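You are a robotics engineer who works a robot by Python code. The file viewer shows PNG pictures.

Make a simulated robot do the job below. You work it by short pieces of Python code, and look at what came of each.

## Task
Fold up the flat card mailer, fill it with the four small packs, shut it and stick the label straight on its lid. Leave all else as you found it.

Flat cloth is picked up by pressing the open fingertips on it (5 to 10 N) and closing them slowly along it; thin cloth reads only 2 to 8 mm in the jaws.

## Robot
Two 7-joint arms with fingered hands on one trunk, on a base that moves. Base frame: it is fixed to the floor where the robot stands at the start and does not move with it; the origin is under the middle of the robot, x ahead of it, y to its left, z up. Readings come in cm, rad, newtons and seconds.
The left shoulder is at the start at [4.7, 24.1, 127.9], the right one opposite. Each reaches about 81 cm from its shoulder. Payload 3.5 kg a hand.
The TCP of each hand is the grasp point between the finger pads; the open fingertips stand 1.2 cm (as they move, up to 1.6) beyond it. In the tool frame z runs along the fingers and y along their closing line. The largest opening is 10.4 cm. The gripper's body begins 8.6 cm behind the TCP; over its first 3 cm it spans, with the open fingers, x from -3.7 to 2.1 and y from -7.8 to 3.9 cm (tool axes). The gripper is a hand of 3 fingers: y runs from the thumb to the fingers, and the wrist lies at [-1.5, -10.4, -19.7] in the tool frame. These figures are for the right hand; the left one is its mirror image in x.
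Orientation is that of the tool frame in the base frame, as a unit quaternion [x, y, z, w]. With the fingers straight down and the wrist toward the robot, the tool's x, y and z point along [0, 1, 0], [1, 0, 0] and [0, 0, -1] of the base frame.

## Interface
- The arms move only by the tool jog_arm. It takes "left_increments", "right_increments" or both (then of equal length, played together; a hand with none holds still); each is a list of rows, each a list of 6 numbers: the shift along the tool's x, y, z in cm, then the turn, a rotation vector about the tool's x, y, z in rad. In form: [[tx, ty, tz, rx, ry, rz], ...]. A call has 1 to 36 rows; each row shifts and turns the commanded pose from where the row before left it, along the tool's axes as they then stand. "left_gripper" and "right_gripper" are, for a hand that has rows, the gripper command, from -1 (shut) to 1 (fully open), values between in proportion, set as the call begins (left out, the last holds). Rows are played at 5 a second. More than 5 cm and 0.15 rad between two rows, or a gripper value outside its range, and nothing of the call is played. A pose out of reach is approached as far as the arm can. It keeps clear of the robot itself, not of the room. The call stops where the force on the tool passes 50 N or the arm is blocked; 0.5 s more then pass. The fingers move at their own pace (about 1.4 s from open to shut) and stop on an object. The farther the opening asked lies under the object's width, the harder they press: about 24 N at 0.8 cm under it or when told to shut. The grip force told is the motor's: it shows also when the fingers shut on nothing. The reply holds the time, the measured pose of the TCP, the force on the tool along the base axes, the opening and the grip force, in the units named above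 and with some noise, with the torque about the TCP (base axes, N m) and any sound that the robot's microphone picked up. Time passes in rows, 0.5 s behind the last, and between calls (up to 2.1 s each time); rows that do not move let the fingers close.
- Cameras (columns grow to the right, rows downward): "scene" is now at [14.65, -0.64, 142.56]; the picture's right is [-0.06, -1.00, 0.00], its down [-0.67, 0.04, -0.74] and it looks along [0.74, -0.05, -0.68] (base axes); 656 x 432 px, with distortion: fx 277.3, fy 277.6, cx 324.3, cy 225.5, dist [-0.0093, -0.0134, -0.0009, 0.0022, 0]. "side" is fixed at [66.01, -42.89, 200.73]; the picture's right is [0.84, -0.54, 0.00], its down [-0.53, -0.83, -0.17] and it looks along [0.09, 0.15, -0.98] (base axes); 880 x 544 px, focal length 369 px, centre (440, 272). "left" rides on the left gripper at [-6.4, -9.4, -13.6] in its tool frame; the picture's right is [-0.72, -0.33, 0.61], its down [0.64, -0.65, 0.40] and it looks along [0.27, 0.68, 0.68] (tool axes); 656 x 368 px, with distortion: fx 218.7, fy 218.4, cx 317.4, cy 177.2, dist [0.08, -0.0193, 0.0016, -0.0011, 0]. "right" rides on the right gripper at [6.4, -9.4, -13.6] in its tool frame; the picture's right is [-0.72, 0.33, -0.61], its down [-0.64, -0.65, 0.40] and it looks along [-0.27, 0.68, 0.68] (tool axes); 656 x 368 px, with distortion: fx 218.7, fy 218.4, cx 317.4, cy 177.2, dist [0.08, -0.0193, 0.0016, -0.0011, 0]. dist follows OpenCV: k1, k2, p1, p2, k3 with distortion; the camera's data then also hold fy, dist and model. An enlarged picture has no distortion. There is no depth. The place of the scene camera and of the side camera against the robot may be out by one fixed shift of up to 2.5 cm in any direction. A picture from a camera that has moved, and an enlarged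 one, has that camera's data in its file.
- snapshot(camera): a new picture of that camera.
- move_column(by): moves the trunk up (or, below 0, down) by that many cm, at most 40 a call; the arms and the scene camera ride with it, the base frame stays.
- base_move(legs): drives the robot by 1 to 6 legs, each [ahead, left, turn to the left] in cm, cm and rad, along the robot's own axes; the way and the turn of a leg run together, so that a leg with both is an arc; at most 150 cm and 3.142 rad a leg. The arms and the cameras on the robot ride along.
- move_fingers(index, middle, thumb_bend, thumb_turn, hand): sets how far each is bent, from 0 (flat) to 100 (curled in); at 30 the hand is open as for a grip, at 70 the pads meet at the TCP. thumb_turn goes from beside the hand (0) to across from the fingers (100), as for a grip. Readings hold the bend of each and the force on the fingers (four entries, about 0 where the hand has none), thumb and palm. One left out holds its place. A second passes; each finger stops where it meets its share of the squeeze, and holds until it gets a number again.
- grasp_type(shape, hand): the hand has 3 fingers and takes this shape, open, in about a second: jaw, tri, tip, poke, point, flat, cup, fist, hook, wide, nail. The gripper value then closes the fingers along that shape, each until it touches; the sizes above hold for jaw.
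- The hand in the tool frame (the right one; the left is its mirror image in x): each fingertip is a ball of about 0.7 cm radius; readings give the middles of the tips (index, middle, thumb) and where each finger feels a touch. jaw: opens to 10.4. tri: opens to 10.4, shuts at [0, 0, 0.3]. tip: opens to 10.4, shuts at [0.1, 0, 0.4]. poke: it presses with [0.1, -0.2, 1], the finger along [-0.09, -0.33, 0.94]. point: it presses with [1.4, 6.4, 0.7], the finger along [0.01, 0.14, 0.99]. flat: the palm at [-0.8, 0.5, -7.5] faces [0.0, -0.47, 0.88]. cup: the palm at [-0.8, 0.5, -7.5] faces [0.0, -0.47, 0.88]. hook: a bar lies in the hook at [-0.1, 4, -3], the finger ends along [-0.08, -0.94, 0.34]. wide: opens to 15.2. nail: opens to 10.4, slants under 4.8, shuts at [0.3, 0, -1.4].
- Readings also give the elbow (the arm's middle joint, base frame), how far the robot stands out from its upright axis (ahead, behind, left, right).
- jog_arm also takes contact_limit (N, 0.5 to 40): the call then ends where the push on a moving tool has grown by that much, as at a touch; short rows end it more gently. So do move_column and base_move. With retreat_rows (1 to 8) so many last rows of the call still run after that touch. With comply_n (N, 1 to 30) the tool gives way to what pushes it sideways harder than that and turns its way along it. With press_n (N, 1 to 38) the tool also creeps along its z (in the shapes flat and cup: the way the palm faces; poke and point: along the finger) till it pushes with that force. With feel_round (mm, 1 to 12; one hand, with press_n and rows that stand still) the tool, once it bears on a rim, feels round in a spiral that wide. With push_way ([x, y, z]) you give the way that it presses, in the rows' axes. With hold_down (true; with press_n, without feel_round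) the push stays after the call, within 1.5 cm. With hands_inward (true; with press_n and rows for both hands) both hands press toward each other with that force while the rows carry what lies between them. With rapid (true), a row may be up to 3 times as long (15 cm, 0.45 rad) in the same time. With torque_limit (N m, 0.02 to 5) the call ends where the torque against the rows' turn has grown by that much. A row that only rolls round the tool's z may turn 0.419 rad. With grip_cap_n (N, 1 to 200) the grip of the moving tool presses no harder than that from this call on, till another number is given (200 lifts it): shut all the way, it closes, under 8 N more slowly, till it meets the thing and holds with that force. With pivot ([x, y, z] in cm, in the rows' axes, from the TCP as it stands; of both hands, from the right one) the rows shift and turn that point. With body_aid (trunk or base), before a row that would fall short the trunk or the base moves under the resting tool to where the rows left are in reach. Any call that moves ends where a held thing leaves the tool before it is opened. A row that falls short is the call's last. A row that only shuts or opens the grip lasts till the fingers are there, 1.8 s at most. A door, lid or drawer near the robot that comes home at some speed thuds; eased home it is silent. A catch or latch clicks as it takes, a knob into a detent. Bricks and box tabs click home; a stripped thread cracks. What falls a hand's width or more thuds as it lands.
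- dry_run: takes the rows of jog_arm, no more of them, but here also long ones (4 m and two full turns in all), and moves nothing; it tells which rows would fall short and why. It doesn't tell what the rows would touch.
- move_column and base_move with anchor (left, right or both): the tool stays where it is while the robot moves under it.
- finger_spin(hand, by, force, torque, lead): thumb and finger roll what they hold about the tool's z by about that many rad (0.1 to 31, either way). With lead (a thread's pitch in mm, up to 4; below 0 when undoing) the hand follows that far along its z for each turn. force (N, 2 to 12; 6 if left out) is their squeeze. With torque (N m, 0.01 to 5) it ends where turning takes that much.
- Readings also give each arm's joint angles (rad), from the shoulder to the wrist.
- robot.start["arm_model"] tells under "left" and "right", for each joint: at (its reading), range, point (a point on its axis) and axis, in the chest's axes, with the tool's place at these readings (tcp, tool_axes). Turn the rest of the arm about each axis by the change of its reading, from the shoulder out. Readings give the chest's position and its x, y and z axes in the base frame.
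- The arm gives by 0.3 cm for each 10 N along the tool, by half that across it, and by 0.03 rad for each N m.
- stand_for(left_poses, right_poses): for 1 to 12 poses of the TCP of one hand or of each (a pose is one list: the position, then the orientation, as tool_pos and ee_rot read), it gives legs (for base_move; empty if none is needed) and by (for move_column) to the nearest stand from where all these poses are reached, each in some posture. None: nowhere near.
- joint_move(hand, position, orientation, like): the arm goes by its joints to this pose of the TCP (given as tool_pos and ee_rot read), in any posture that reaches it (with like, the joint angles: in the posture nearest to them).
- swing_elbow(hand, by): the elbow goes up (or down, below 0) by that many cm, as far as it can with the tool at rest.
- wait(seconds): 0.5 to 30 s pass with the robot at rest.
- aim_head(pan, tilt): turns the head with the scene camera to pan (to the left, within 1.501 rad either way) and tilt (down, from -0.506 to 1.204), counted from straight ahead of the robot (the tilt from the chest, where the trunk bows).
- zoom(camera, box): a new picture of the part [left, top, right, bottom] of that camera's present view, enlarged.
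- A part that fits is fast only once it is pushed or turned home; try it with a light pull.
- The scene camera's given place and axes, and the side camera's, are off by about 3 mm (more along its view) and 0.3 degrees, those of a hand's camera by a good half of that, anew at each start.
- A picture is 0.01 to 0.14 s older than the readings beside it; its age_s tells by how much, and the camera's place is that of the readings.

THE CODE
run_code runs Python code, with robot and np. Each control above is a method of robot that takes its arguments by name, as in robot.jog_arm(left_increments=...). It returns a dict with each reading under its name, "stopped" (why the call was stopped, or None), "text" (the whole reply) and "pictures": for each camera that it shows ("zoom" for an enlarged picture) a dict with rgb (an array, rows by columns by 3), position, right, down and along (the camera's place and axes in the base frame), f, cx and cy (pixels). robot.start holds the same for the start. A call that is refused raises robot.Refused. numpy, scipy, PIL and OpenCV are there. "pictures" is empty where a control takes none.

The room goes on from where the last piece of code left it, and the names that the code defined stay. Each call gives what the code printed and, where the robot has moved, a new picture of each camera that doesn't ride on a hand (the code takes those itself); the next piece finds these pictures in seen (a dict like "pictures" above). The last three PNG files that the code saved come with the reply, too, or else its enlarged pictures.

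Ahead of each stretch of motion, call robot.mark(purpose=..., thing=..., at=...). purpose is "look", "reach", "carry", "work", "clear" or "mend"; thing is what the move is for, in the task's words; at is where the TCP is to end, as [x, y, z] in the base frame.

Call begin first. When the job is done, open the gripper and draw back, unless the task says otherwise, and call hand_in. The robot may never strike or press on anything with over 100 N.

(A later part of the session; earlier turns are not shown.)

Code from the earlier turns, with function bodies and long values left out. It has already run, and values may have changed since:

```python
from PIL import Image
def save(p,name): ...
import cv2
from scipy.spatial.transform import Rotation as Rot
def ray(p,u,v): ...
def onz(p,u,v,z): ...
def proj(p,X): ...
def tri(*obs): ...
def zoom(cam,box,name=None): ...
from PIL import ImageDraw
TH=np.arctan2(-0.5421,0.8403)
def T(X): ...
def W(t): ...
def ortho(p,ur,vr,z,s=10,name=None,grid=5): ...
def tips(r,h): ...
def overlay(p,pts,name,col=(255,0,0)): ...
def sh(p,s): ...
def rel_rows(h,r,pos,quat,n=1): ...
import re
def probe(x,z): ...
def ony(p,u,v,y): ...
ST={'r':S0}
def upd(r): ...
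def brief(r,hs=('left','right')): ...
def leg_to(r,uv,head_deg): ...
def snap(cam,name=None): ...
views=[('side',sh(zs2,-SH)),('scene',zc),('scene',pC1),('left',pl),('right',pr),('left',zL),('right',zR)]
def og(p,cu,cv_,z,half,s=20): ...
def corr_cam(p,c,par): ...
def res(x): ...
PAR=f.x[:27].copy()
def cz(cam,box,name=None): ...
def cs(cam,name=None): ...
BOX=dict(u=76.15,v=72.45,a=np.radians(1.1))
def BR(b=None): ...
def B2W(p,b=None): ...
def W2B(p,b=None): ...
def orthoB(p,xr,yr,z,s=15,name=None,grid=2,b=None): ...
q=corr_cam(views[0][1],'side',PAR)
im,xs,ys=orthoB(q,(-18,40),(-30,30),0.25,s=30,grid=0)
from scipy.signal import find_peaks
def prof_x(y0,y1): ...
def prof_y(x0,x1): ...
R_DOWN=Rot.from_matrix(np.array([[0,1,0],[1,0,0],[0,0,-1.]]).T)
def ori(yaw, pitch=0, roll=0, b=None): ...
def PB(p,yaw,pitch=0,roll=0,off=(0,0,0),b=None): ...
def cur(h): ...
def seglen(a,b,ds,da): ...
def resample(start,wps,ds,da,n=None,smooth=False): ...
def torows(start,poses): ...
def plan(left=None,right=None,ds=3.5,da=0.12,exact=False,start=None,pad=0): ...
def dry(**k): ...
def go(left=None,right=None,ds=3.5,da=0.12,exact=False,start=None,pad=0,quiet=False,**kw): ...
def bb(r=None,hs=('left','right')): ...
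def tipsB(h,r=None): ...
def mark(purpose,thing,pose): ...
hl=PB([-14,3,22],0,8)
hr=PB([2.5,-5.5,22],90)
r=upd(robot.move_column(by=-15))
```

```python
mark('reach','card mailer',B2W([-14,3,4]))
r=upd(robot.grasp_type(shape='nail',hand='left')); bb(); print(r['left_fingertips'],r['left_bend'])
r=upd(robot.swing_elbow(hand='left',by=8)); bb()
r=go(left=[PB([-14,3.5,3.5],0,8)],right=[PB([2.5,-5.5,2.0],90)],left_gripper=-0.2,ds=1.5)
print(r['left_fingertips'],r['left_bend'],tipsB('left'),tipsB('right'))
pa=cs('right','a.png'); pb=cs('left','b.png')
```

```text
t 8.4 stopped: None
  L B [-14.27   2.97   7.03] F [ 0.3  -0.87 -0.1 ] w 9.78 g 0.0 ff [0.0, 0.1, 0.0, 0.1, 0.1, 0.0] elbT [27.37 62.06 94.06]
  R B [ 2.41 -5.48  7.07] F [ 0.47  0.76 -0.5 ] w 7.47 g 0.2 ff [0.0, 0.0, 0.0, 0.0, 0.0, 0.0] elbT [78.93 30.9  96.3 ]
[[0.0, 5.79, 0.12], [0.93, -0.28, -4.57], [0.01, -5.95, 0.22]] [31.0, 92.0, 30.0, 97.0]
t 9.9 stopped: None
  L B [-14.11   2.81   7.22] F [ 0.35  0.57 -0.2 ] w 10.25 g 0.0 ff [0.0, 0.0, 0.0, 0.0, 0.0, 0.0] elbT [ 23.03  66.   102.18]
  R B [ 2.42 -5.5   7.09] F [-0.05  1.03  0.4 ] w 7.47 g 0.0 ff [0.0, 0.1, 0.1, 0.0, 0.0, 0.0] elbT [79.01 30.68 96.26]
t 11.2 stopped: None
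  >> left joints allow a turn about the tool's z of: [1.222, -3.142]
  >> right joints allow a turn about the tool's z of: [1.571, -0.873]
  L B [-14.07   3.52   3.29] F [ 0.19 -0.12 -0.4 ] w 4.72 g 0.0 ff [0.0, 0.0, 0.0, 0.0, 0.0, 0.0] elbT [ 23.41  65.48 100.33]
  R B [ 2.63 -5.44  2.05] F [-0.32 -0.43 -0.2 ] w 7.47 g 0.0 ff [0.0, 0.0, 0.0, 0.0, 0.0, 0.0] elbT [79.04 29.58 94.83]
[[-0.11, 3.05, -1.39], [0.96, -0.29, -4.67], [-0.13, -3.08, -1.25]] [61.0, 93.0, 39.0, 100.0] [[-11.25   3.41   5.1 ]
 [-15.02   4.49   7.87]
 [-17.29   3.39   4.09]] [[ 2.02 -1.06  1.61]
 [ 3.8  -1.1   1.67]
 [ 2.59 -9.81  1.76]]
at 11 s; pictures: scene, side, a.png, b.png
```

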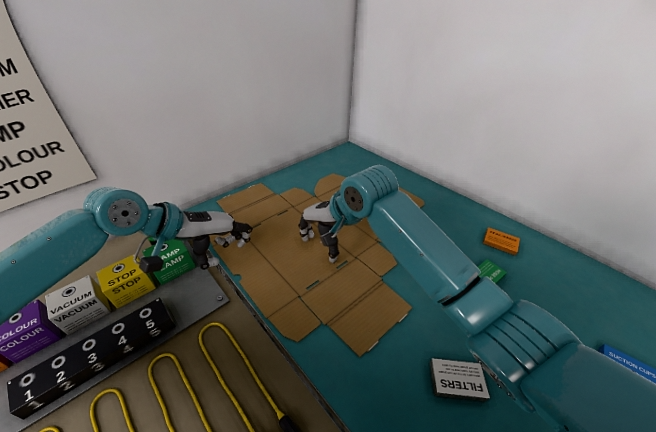

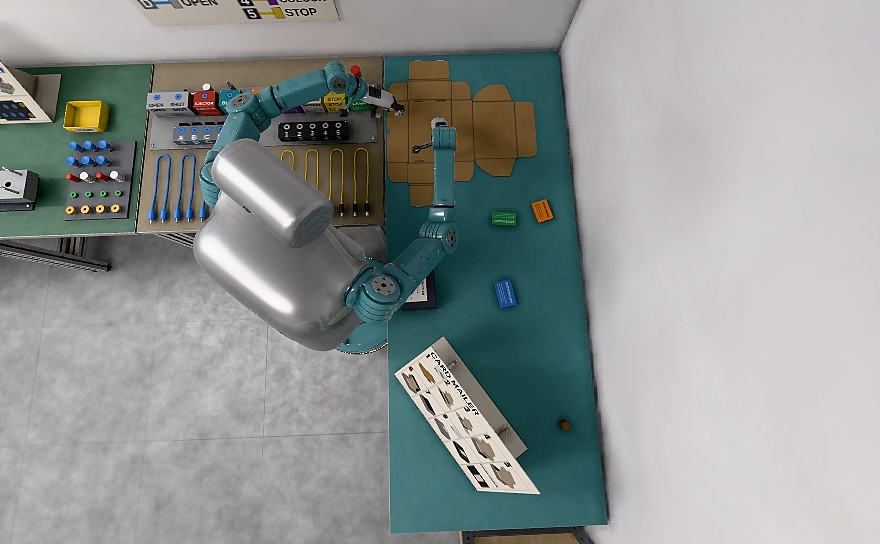

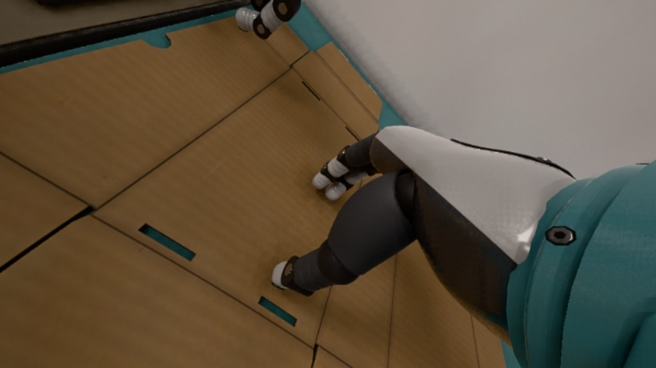

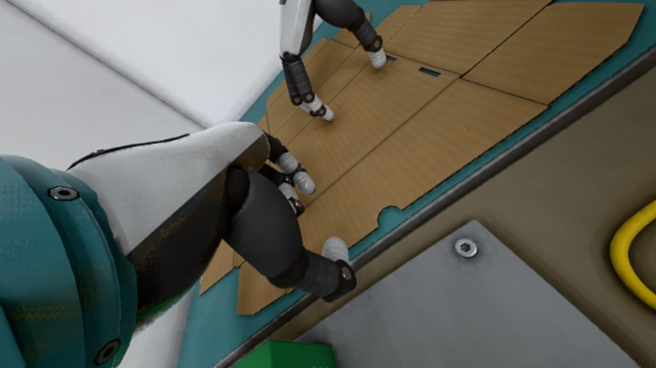

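```python
p1=cz('scene',[185,215,265,285]); overlay(p1,tips(ST['r'],'left'),'a.png')
p2=cz('left',[280,150,400,310]); overlay(p2,tips(ST['r'],'left'),'b.png')
p3=cz('left',[270,30,400,130]); overlay(p3,tips(ST['r'],'right'),'c.png')
```

```text
at 11 s; pictures: a.png, b.png, c.png
```

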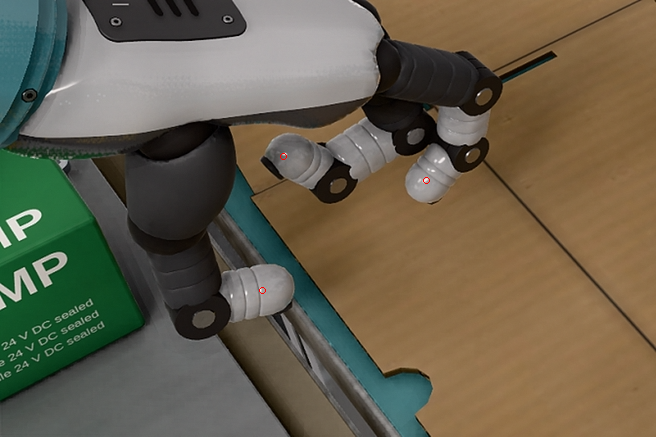

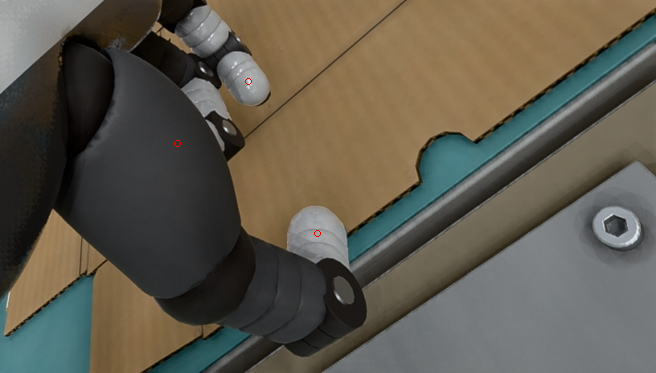

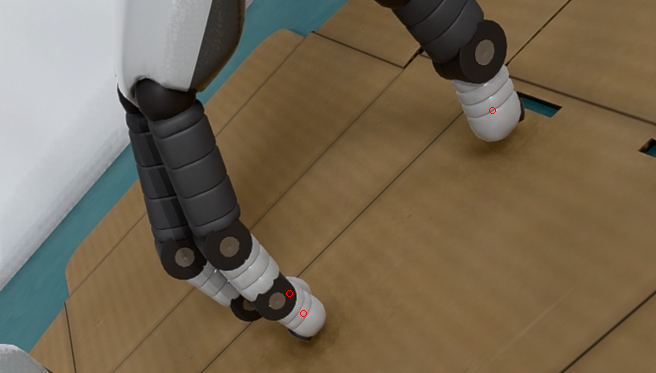

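```python
def planeview(p,O,ex,ey,xr,yr,s,name=None,grid=1,pts=None):
    xs=np.arange(xr[0],xr[1],1/s); ys=np.arange(yr[1],yr[0],-1/s); xx,yy=np.meshgrid(xs,ys)
    P=O+xx[...,None]*ex+yy[...,None]*ey; px=proj(p,P.reshape(-1,3)).reshape(*xx.shape,2).astype(np.float32)
    I=Image.fromarray(cv2.remap(np.asarray(p['rgb']).astype(np.uint8),px[...,0],px[...,1],cv2.INTER_CUBIC)); d=ImageDraw.Draw(I)
    for x in np.arange(np.ceil(xr[0]/grid)*grid,xr[1],grid):
        d.text(((x-xr[0])*s-4,2),'%g'%x,fill=(255,255,0))
        for y in np.arange(np.ceil(yr[0]/grid)*grid,yr[1],grid): X,Y=(x-xr[0])*s,(yr[1]-y)*s; d.ellipse([X-1,Y-1,X+1,Y+1],fill=(255,255,0))
    for y in np.arange(np.ceil(yr[0]/grid)*grid,yr[1],grid): d.text((2,(yr[1]-y)*s-5),'%g'%y,fill=(255,255,0))
    if name: I.save(name)
    return I
pL,RL=cur('left'); pR,RR=cur('right')
p1=cz('scene',[185,220,260,280])
planeview(p1,pL+RL.apply([-0.12,0,0]),RL.apply([0,1,0]),RL.apply([0,0,-1]),(-8,8),(-2,12),55,'a.png')
p3=cz('left',[265,0,400,130])
planeview(p3,pR+RR.apply([0.3,0,0]),RR.apply([0,-1,0]),RR.apply([0,0,-1]),(-8,8),(-2,12),55,'b.png')
p4=cz('right',[225,0,310,50],'c.png')
```

```text
at 11 s; pictures: a.png, b.png, c.png
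```

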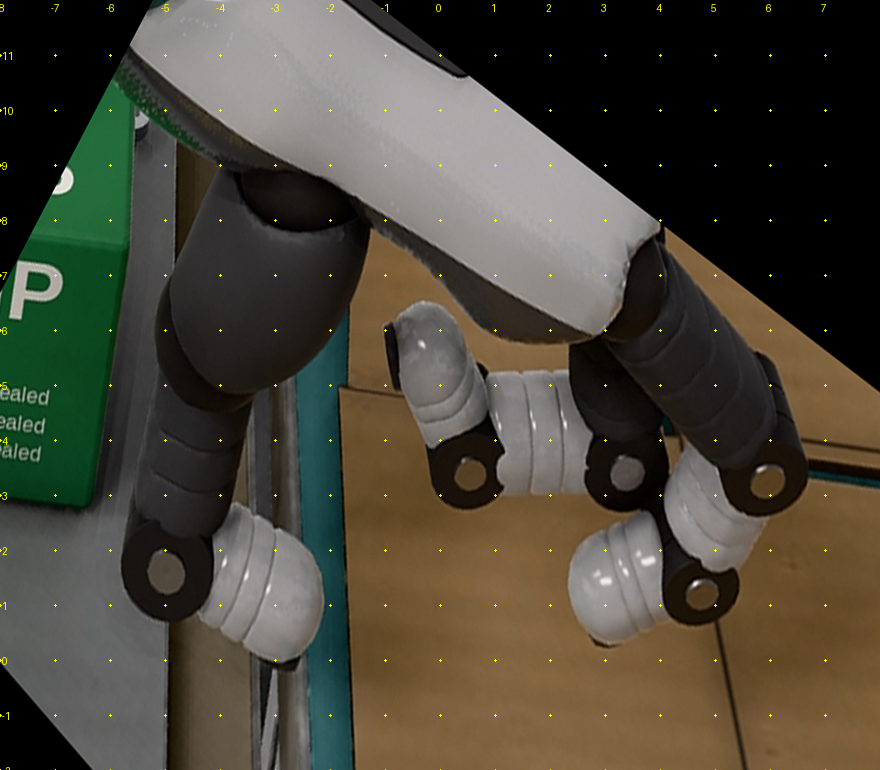

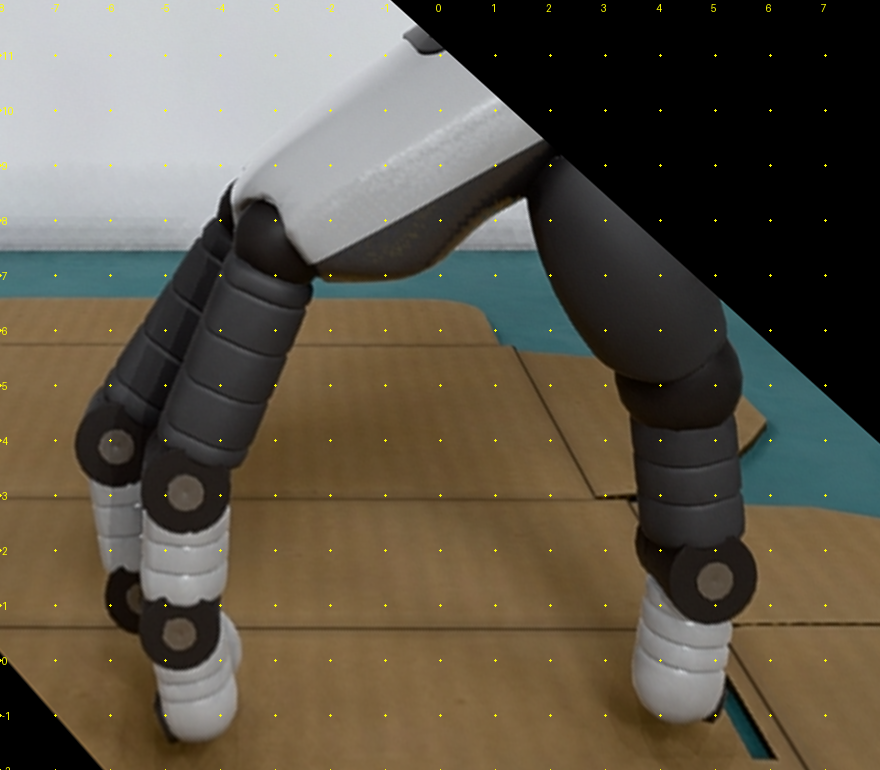

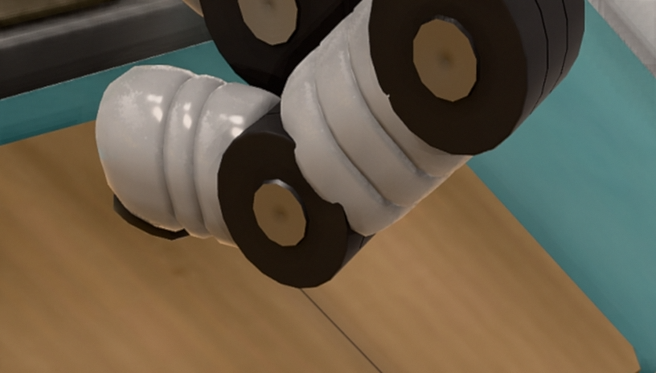

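```python
NT=np.array([-0.13,-2.73,-0.25])
def ptB(h,off,r=None):
    r=r or ST['r']; return W2B(np.array(r[h+'_tool_pos'])+Rot.from_quat(r[h+'_ee_rot']).apply(off))
mark('work','card mailer',B2W([2.5,-5.5,1.3]))
r=upd(robot.jog_arm(right_increments=[[0,0,0.4,0,0,0]]+[[0]*6]*6,press_n=12,hold_down=True)); bb(); print(tipsB('right'))
tgt=PB([-15.62,3.5,0.5],0,10,off=NT)
mark('reach','card mailer front wall',tgt)
go(left=[tgt],ds=1.2); print('nail',ptB('left',NT))
go(left=[PB([-15.62,3.5,-0.25],0,10,off=NT)],ds=0.12,contact_limit=1.5); print('nail',ptB('left',NT),tipsB('left'))
p1=cz('scene',[190,235,260,290],'a.png'); p2=cz('left',[280,190,400,310],'b.png')
```

```text
t 13.0 stopped: None
  >> right joints allow a turn about the tool's z of: [1.571, -0.873]
  L B [-14.06   3.48   3.3 ] F [-0.41 -0.49 -0.3 ] w 4.31 g 0.1 ff [0.1, 0.1, 0.0, 0.1, 0.0, 0.1] elbT [ 23.41  65.48 100.33]
  R B [ 2.58 -5.34  1.42] F [ 1.83 -0.87 12.8 ] w 7.19 g 0.3 ff [0.1, 7.5, 0.0, 0.0, 5.3, 0.1] elbT [78.87 29.62 94.45]
[[ 1.99 -1.08  1.14]
 [ 3.66 -1.18  1.02]
 [ 2.54 -9.71  1.09]]
t 14.1 stopped: None
  >> left joints allow a turn about the tool's z of: [1.047, -2.967]
  L B [-12.85   3.62   0.86] F [0.22 0.02 0.8 ] w 4.31 g 0.1 ff [0.0, 0.0, 0.1, 0.0, 0.0, 0.1] elbT [24.39 65.14 99.1 ]
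  R B [ 2.55 -5.36  1.41] F [ 1.76 -2.09 12.4 ] w 7.04 g 0.1 ff [0.0, 6.6, 0.0, 0.0, 6.4, 0.1] elbT [78.87 29.26 94.2 ]
nail [-15.58   3.49   0.65]
t 16.4 stopped: stopped in row 8 (left hand): the force on the tool changed by as much as was asked; the commanded pose now lies on the row's line, as far along as the tool got
  >> left joints allow a turn about the tool's z of: [1.047, -2.967]
  >> stopped in row 8 (left hand): the force on the tool changed by as much as was asked; the commanded pose now lies on the row's line, as far along as the tool got
  L B [-12.69   3.71  -0.02] F [-0.57  0.35 -0.5 ] w 4.27 g 0.1 ff [0.0, 0.0, 0.1, 0.1, 0.5, 0.0] elbT [24.6  65.21 98.62]
  R B [ 2.58 -5.3   1.39] F [ 0.55 -1.07 10.8 ] w 7.16 g 0.0 ff [0.0, 6.9, 0.0, 0.0, 4.9, 0.1] elbT [78.95 29.45 94.42]
nail [-15.43   3.6   -0.24] [[-10.14   3.56   1.81]
 [-13.77   4.69   4.53]
 [-15.84   3.64   0.96]]
at 16 s; pictures: scene, side, a.png, b.png
```

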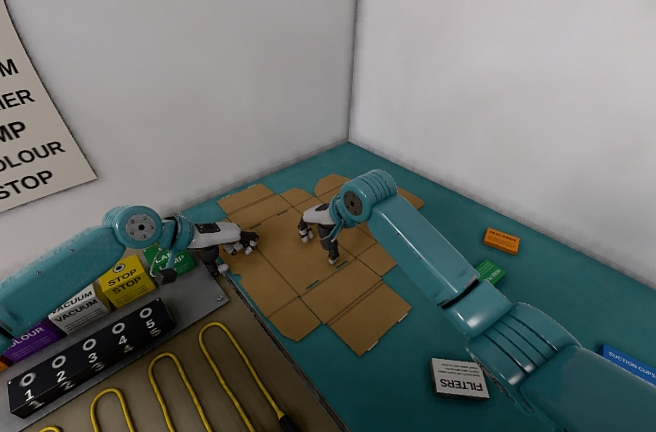

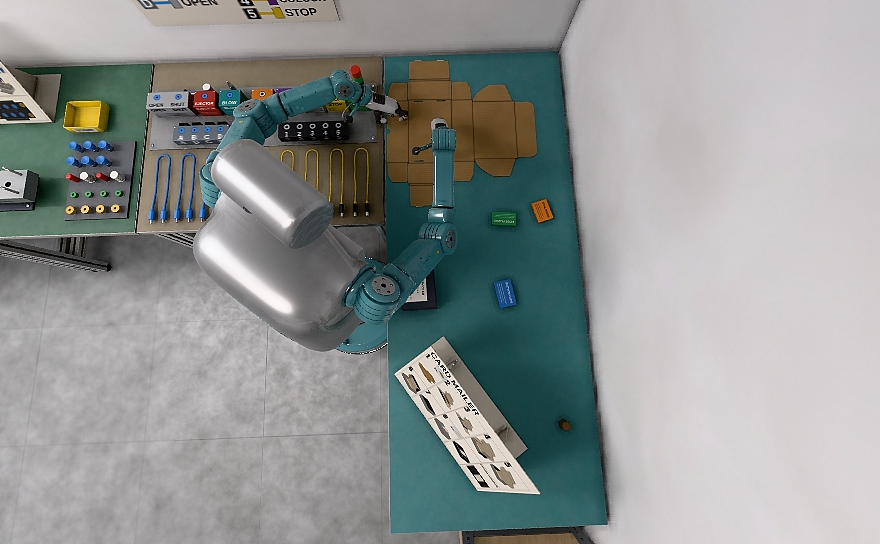

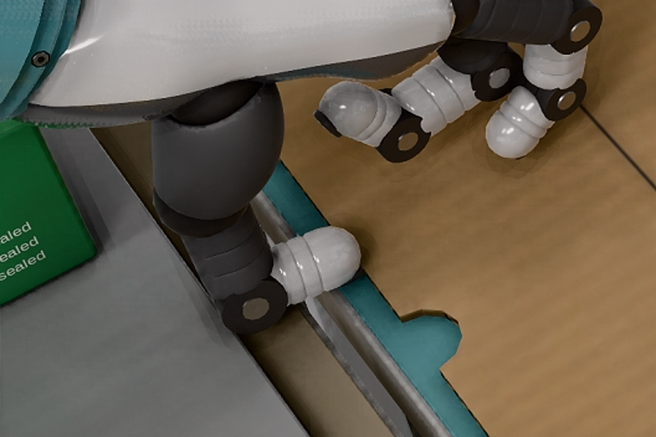

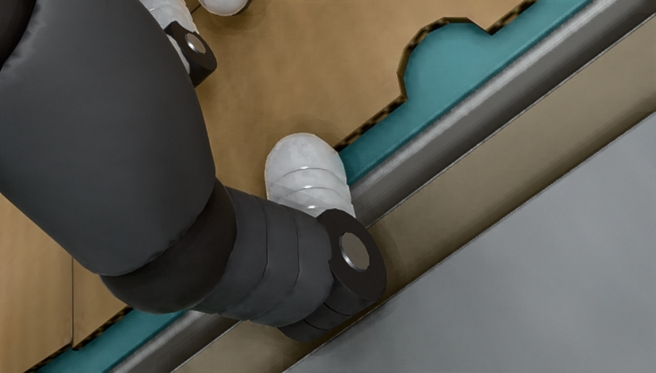

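```python
def shiftB(pose,d): return (pose[0]+BR().apply(np.array(d,float)),pose[1])
mark('work','card mailer front wall',shiftB(cur('left'),[0.5,0,0]))
r=go(left=[shiftB(cur('left'),[0.9,0,-0.02])],ds=0.1,contact_limit=4); print(tipsB('left'),r['left_fingertips']); print(r['text'])
p1=cz('scene',[190,235,260,290],'a.png'); p2=cz('left',[280,190,400,310],'b.png')
```

```text
t 18.9 stopped: None
  >> left joints allow a turn about the tool's z of: [0.873, -2.967]
  L B [-11.97   3.69   0.16] F [-0.35  0.37 -0.8 ] w 4.27 g 0.1 ff [0.1, 0.0, 0.1, 0.0, 0.2, 0.0] elbT [25.13 64.91 98.61]
  R B [ 2.59 -5.22  1.53] F [ 1.47  0.09 11.8 ] w 6.96 g 0.0 ff [0.0, 5.9, 0.0, 0.0, 5.1, 0.0] elbT [79.1  29.6  94.33]
[[ -9.42   3.54   1.99]
 [-13.06   4.68   4.71]
 [-14.99   3.52   1.22]] [[-0.13, 2.83, -1.36], [0.96, -0.29, -4.67], [-0.2, -2.79, -1.57]]
time_s: 18.9
left_tool_pos: [95.02, 29.03, 80.16]
left_ee_rot: [0.872, 0.481, 0.04, 0.077]
left_wrist_force: [-0.1, 0.5, -0.8]
left_torque: [0.0, 0.0, 0.02]
left_gripper_width: 4.27
left_grasp_force: 0.1
left_shape: nail
left_bend: [63.0, 93.0, 43.0, 100.0]
left_finger forces: [0.1, 0.0, 0.1, 0.0, 0.2, 0.0]
left_fingertips: [[-0.13, 2.83, -1.36], [0.96, -0.29, -4.67], [-0.2, -2.79, -1.57]]
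left_joint angles: [1.133, 0.641, -1.021, 1.36, 1.415, -0.834, -0.494]
left_elbow: [56.31, 40.92, 98.61]
right_tool_pos: [102.72, 13.8, 81.53]
right_ee_rot: [0.273, 0.962, 0.005, 0.005]
right_wrist_force: [1.3, -0.7, 11.8]
right_still pressing with: 12
right_torque: [-0.03, -0.05, -0.01]
right_gripper_width: 6.96
right_grasp_force: 0.0
right_shape: jaw
right_bend: [42.0, 41.0, 44.0, 99.0]
right_finger forces: [0.0, 5.9, 0.0, 0.0, 5.1, 0.0]
right_fingertips: [[0.58, 4.26, 0.31], [-1.05, 4.33, 0.37], [-0.02, -4.52, 0.26]]
right_touch: [-, [-0.8, 4.49, 1.17], [0.41, -4.97, 0.98]]
right_joint angles: [1.045, 0.059, -0.651, 1.23, 0.55, -1.239, -0.028]
right_elbow: [82.51, -18.01, 94.33]
left joints allow a turn about the tool's z of: [0.873, -2.967]
trunk travel left (down, up): [-22.5, 52.9]
robot x, y, heading: [42.78, -7.52, 0.373]
stands out: [70.6, 24.0, 47.8, 31.2]
chest position: [49.2, -5.13, 113.05]
chest axes: [[0.9136, 0.3568, -0.1948], [-0.3638, 0.9315, 0.0], [0.1815, 0.0708, 0.9808]]
head pan, tilt: [-0.063, 0.742]
at 19 s; pictures: scene, side, a.png, b.png
```

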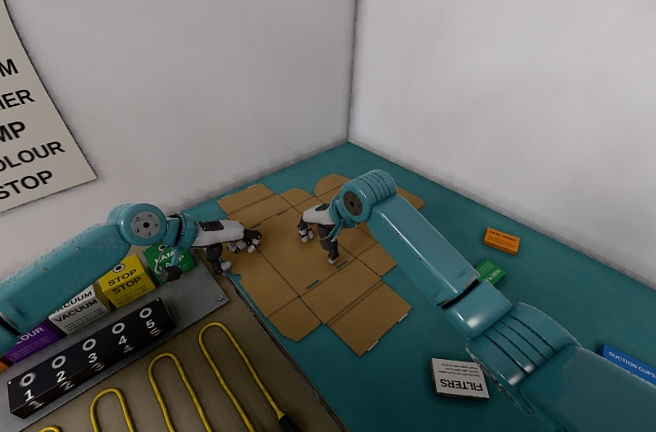

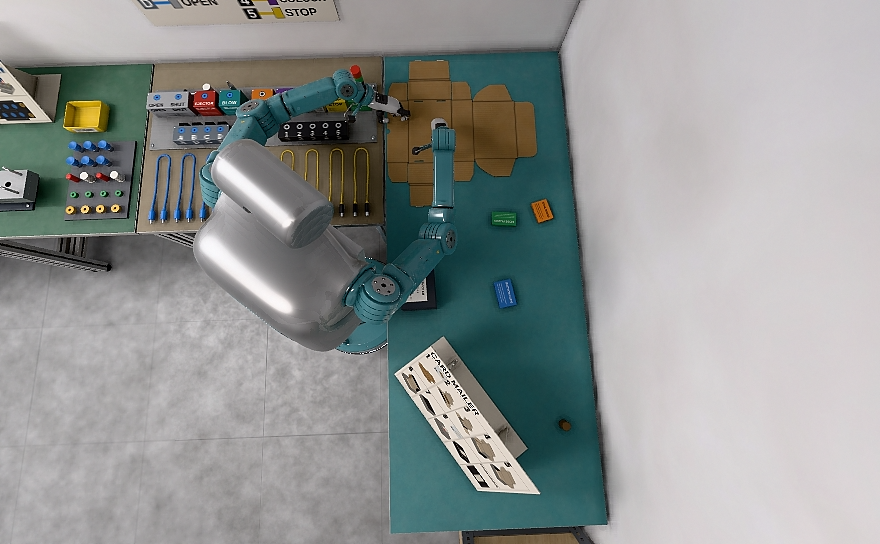

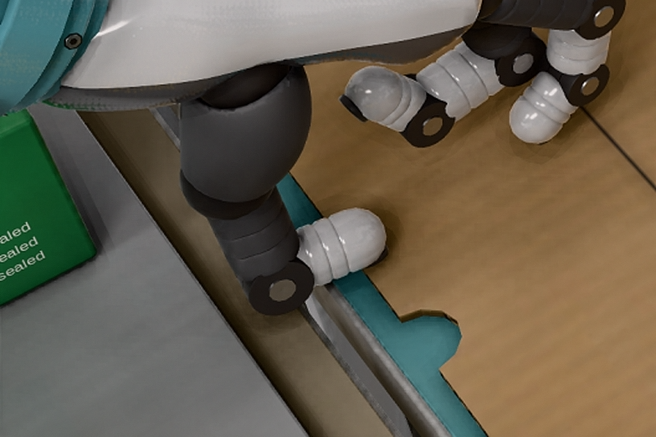

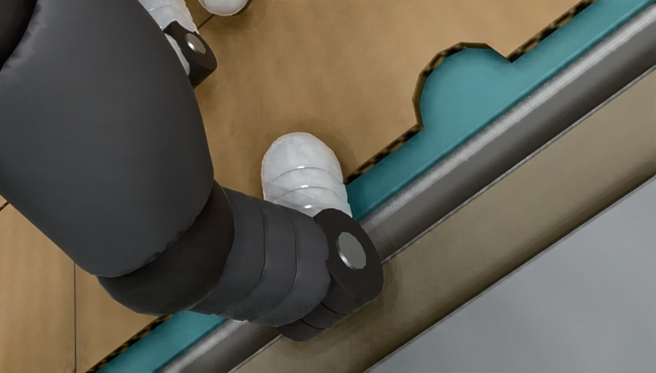

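```python
def wayB(h,d): return [float(x) for x in cur(h)[1].inv().apply(BR().apply(np.array(d,float)))]
mark('mend','card mailer front wall',shiftB(cur('left'),[-0.4,0,-0.3]))
r=go(left=[shiftB(cur('left'),[-1.05,0,0.05]),shiftB(cur('left'),[-1.05,0,-0.1])],ds=0.6,quiet=True); print(tipsB('left'))
r=upd(robot.jog_arm(left_increments=[[0]*6]*5,press_n=3,push_way=wayB('left',[0,0,-1]))); bb(); print(tipsB('left'),r['left_fingertips'],r.get('left_touch'))
p1=cz('scene',[190,235,260,290],'a.png'); p2=cz('left',[280,190,400,310],'b.png')
```

```text
[[-10.5    3.42   2.  ]
 [-14.13   4.55   4.72]
 [-15.89   3.52   1.21]]
t 21.4 stopped: None
  >> left joints allow a turn about the tool's z of: [1.047, -2.967]
  L B [-12.84   3.68   0.03] F [4.88 0.67 1.9 ] w 4.31 g 0.1 ff [0.2, 0.0, 0.0, 0.0, 4.7, 0.0] elbT [24.35 65.01 98.36]
  R B [ 2.45 -5.34  1.41] F [-0.59 -0.95 11.8 ] w 7.03 g 0.1 ff [0.0, 6.4, 0.1, 0.0, 5.5, 0.1] elbT [79.17 29.59 94.41]
[[-10.29   3.53   1.86]
 [-13.92   4.66   4.58]
 [-15.94   3.5    0.97]] [[-0.13, 2.83, -1.36], [0.96, -0.29, -4.67], [-0.21, -2.89, -1.46]] [None, None, [-0.01, -5.62, -1.55]]
at 21 s; pictures: scene, side, a.png, b.png
```

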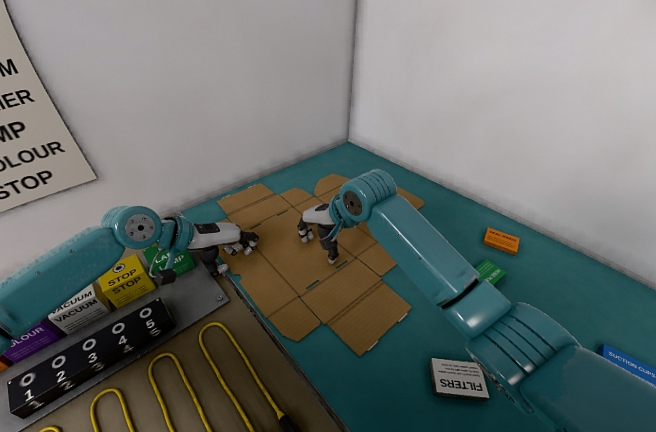

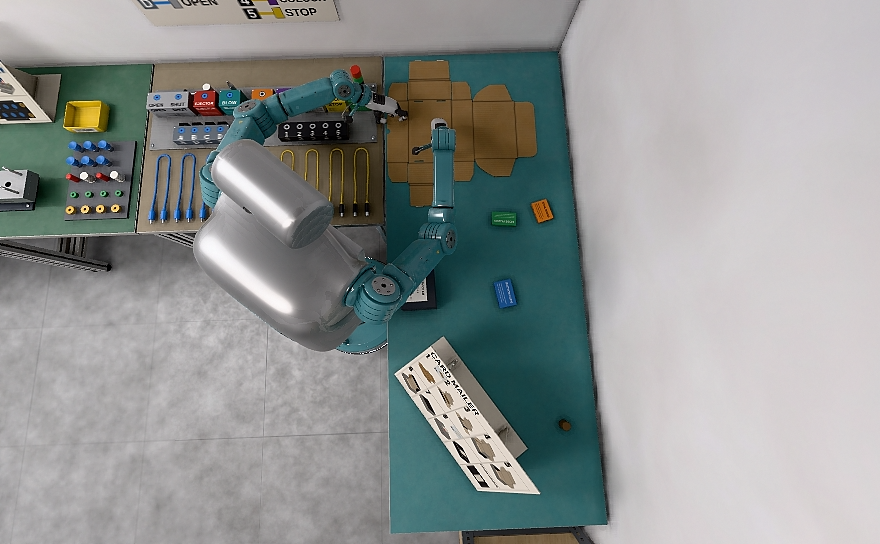

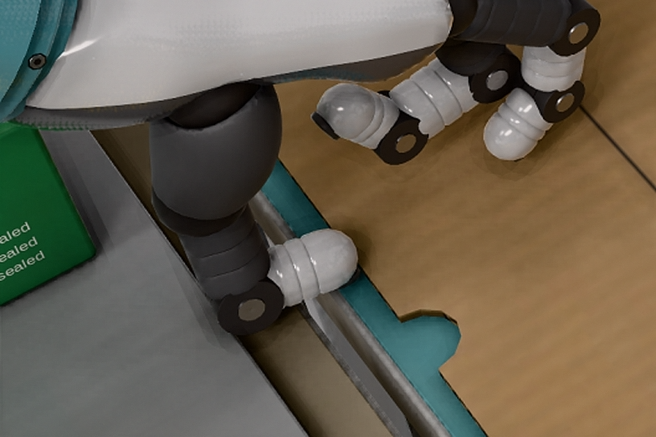

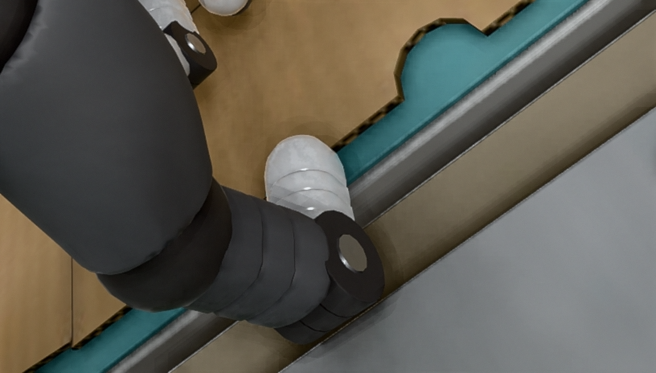

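```python
mark('work','card mailer front wall',shiftB(cur('left'),[0.6,0,-0.1]))
d=np.array(wayB('left',[1,0,0]))
r=upd(robot.jog_arm(left_increments=[list(d*0.1)+[0,0,0]]*3+[[0]*6]*2+[list(d*0.08)+[0,0,0]]*5,press_n=2.5,push_way=wayB('left',[0,0,-1]))); bb(); print(tipsB('left'),r['left_fingertips'],r.get('left_touch'))
def touchB(h,r=None):
    r=r or ST['r']; return [None if t is None else ptB(h,t,r) for t in (r.get(h+'_touch') or [])]
print(touchB('left'))
p1=cz('scene',[190,235,260,290],'a.png'); p2=cz('left',[280,190,400,310],'b.png')
```

```text
t 23.9 stopped: None
  >> left joints allow a turn about the tool's z of: [0.873, -2.967]
  L B [-12.66   3.54  -0.19] F [-4.67  0.52  1.  ] w 4.3 g 0.1 ff [0.0, 0.1, 0.0, 0.1, 6.3, 0.1] elbT [24.76 64.77 98.6 ]
  R B [ 2.51 -5.36  1.43] F [ 1.48 -2.02 11.3 ] w 7.09 g 0.0 ff [0.0, 7.1, 0.1, 0.0, 5.2, 0.0] elbT [79.17 29.59 94.41]
[[-10.1    3.4    1.63]
 [-13.72   4.52   4.36]
 [-15.69   3.17   0.8 ]] [[-0.13, 2.83, -1.36], [0.96, -0.29, -4.67], [-0.4, -2.82, -1.48]] [None, None, [-0.08, -2.42, -0.82]]
[None, None, array([-15.18,   3.48,   0.21])]
at 24 s; pictures: scene, side, a.png, b.png
```

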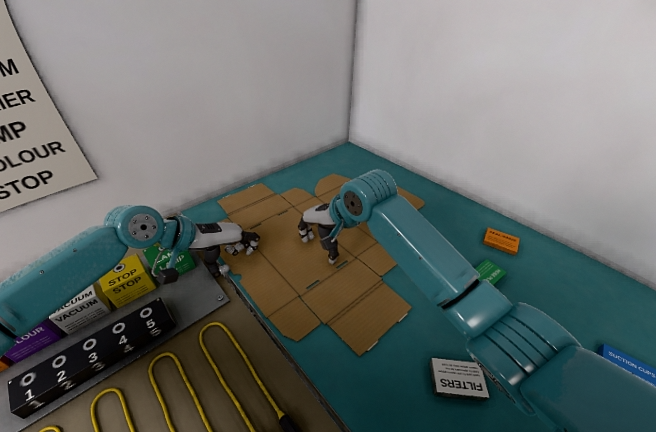

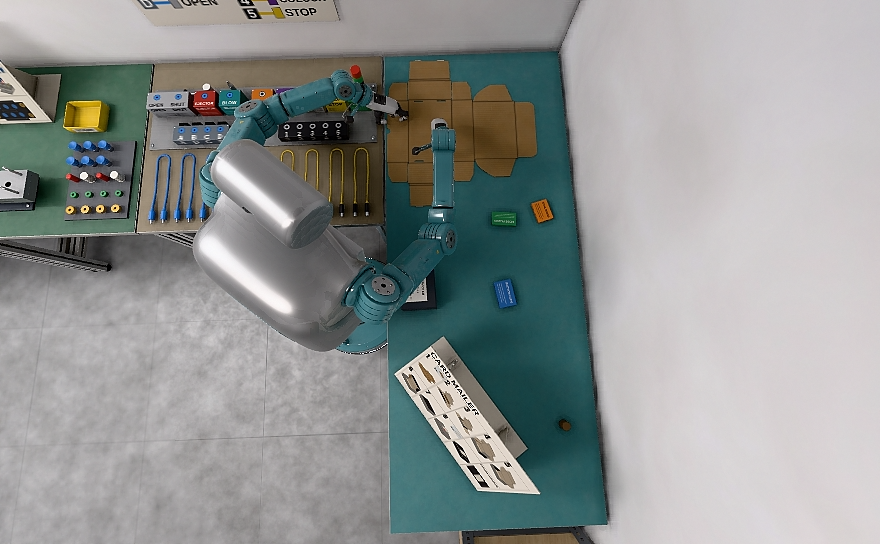

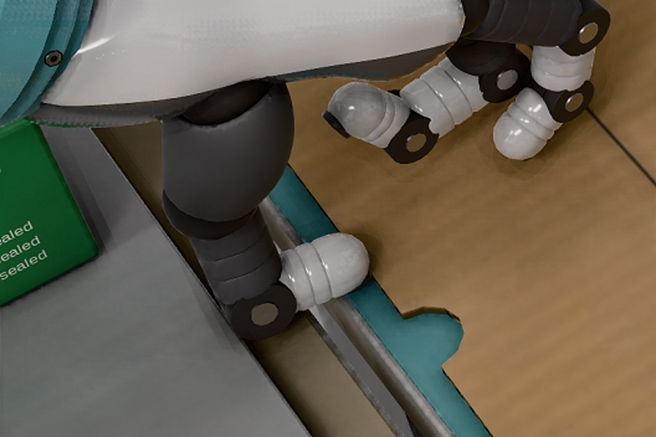

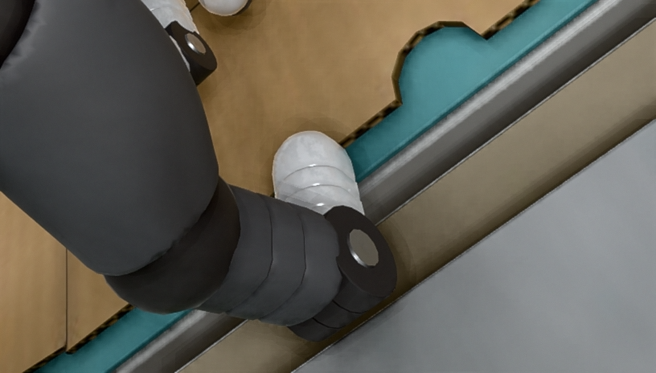

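```python
c0=cur('left')
def arc(th,dr=0,R=7.5):
    t=np.radians(th); return shiftB(c0,[R-(R-dr)*np.cos(t),0,(R-dr)*np.sin(t)])
mark('work','card mailer front wall',arc(25))
r=go(left=[arc(t,0.03) for t in (1.5,3,5,8,12,16,20,25)],exact=True); print(tipsB('left'),touchB('left'))
p1=cz('scene',[180,190,330,350],'a.png'); p2=cs('left','b.png'); p3=cs('right','c.png')
```

```text
t 26.6 stopped: None
  >> left joints allow a turn about the tool's z of: [1.047, -2.967]
  L B [-11.69   3.66   2.83] F [0.1  0.41 0.4 ] w 4.22 g 0.0 ff [0.0, 0.0, 0.0, 0.0, 0.0, 0.0] elbT [25.38 65.29 99.61]
  R B [ 2.62 -5.33  1.45] F [ 1.73  0.25 12.  ] w 7.19 g 0.0 ff [0.1, 6.2, 0.0, 0.1, 5.6, 0.0] elbT [78.99 29.51 94.47]
[[ -9.14   3.51   4.66]
 [-12.78   4.64   7.38]
 [-14.87   3.69   3.76]] []
at 27 s; pictures: scene, side, a.png, b.png, c.png
```

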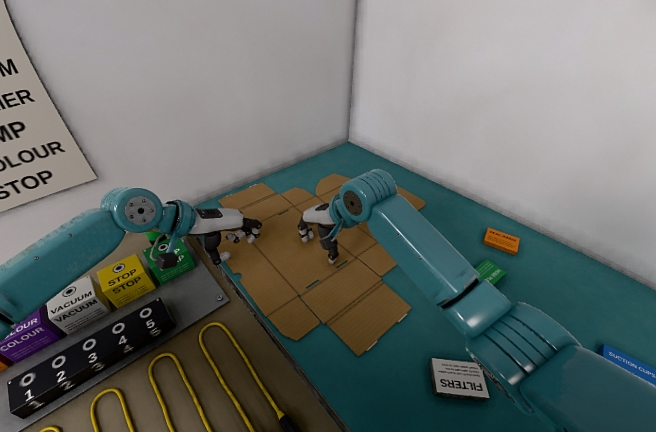

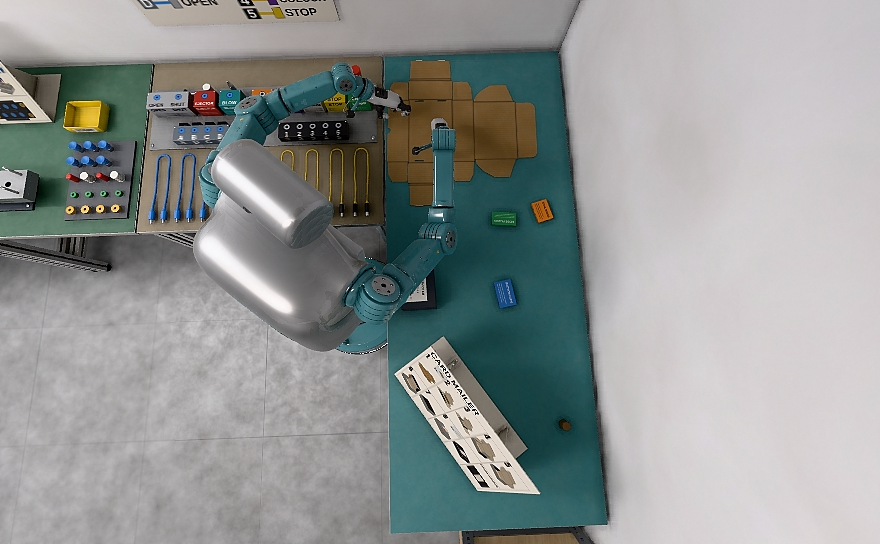

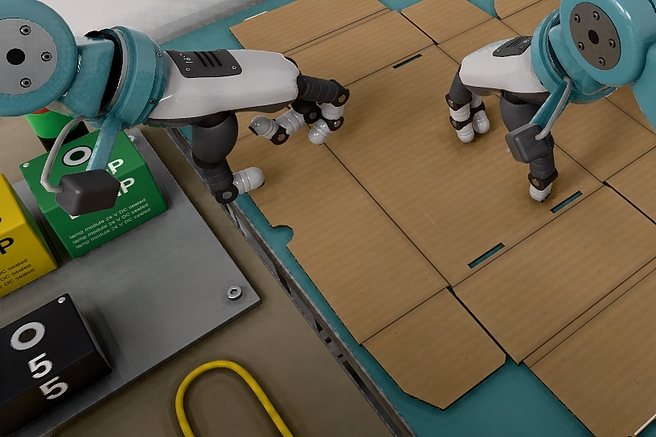

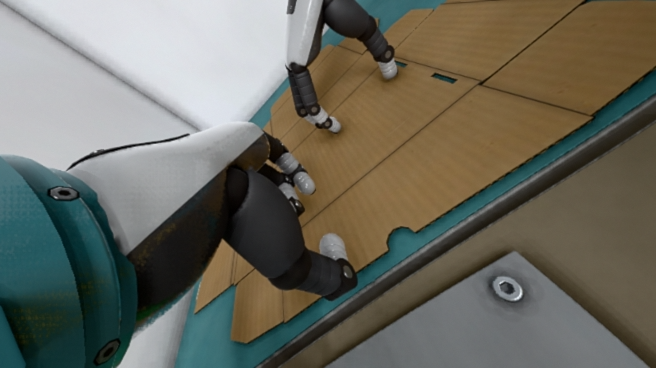

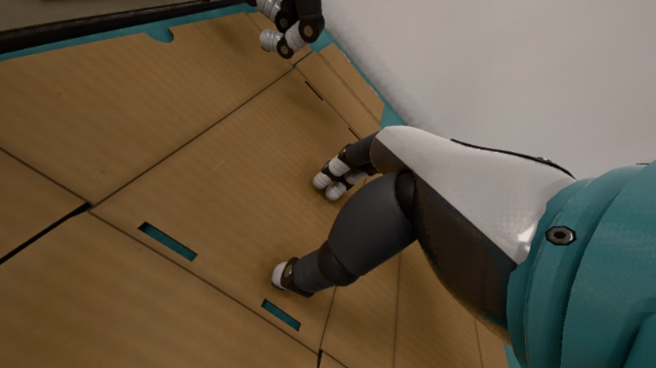

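```python
ZM=0.14
def Hx(p,ax,deg):
    M=np.eye(4); R=Rot.from_rotvec(np.radians(deg)*np.array(ax,float)).as_matrix(); M[:3,:3]=R; p=np.array([p[0],p[1],ZM]); M[:3,3]=p-R@p; return M
def mir(P,s): return [(x,s*y) for x,y in P]
notch=[(-15.15+1.05*np.sin(t),1.05*np.cos(t)) for t in np.linspace(0,np.pi,7)]
wing=[(15.45,10.95),(15.6,12),(16.4,13.5),(18.2,15.3),(21.8,17.6),(27.15,17.6),(29.5,10.95)]
tuck=[(30.1,10.5),(35,10.5),(36.0,10.2),(36.75,9.45),(37.05,8.4),(37.05,-8.4),(36.75,-9.45),(36.0,-10.2),(35,-10.5),(30.1,-10.5)]
ANG=dict(F=0,B=0,lid=0,tuck=0,**{k+s:0 for k in('eF','eB','O','S','I','w') for s in 'LR'})
def panels(A=None):
    A=A or ANG; I=np.eye(4); o={}
    o['base']=(I,[(-7.65,-12.1),(7.65,-12.1),(7.65,12.1),(-7.65,12.1)])
    MF=Hx((-7.65,0),(0,1,0),A['F']); o['F']=(MF,[(-7.65,-11.75),(-7.65,11.75),(-15.15,11.75)]+notch+[(-15.15,-11.75)])
    MB=Hx((7.65,0),(0,-1,0),A['B']); o['B']=(MB,[(7.65,-11.75),(7.65,11.75),(15.15,11.75),(15.15,-11.75)])
    ML=MB@Hx((15.15,0),(0,-1,0),A['lid']); o['lid']=(ML,[(15.15,-10.95),(15.15,10.95),(30.1,10.95),(30.1,-10.95)])
    o['tuck']=(ML@Hx((30.1,0),(0,-1,0),A['tuck']),tuck)
    for n,s in(('L',1),('R',-1)):
        ear=[(7.95,11.75),(7.95,18.75),(8.25,19.05),(13.4,19.05),(14.7,16.5),(15.0,11.75)]
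        o['eF'+n]=(MF@Hx((0,s*11.75),(s,0,0),A['eF'+n]),[(-x,s*y) for x,y in ear])
        o['eB'+n]=(MB@Hx((0,s*11.75),(s,0,0),A['eB'+n]),mir(ear,s))
        MO=Hx((0,s*12.1),(s,0,0),A['O'+n]); o['O'+n]=(MO,mir([(-7.8,12.1),(7.8,12.1),(7.8,19.6),(-7.8,19.6)],s))
        MS=MO@Hx((0,s*19.6),(s,0,0),A['S'+n]); o['S'+n]=(MS,mir([(-7.5,19.6),(7.5,19.6),(7.45,20.28),(-7.45,20.28)],s))
        o['I'+n]=(MS@Hx((0,s*20.28),(s,0,0),A['I'+n]),mir([(-7.45,20.28),(7.45,20.28),(7.1,27.6),(5.4,27.6),(5.2,27.9),(2.8,27.9),(2.6,27.6),(-2.6,27.6),(-2.8,27.9),(-5.2,27.9),(-5.4,27.6),(-7.1,27.6)],s))
        o['w'+n]=(ML@Hx((0,s*10.95),(s,0,0),A['w'+n]),mir(wing,s))
    return o
def pp(name,x,y,dz=0,A=None):
    M=panels(A)[name][0]; return (M@np.array([x,y,ZM+dz,1]))[:3]
def poly(name,A=None,dz=0):
    M,P=panels(A)[name]; return np.array([(M@np.array([x,y,ZM+dz,1]))[:3] for x,y in P])
def show(p,name,A=None,b=None,only=None,dz=0.0,scale=1,pts=None):
    I=Image.fromarray(np.asarray(p['rgb']).astype(np.uint8))
    if scale!=1: I=I.resize((int(I.width*scale),int(I.height*scale)),Image.BICUBIC)
    d=ImageDraw.Draw(I)
    for k in panels(A):
        if only and k not in only: continue
        P=poly(k,A,dz); P=np.vstack([np.linspace(a,c,8) for a,c in zip(P,np.roll(P,-1,0))]); X=B2W(P,b)
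        ok=(X-p['position'])@p['along']>0.45*np.linalg.norm(X-p['position'],axis=1)
        q=(proj(p,X)+0.5)*scale-0.5
        for i in range(len(q)-1):
            if ok[i] and ok[i+1]: d.line([*q[i],*q[i+1]],fill=(0,255,0))
    if pts is not None:
        for x,y in proj(p,B2W(pts,b))*scale: d.ellipse([x-3,y-3,x+3,y+3],outline=(255,0,0))
    I.save(name)
show(cz('scene',[190,215,330,350]),'a.png',dz=0.13,scale=1.4); show(cz('left',[330,60,620,270]),'b.png',dz=0.13,scale=1.4); show(cz('side',[380,55,480,210]),'c.png',dz=0.13,scale=1.4)
```

```text
at 27 s; pictures: a.png, b.png, c.png
```

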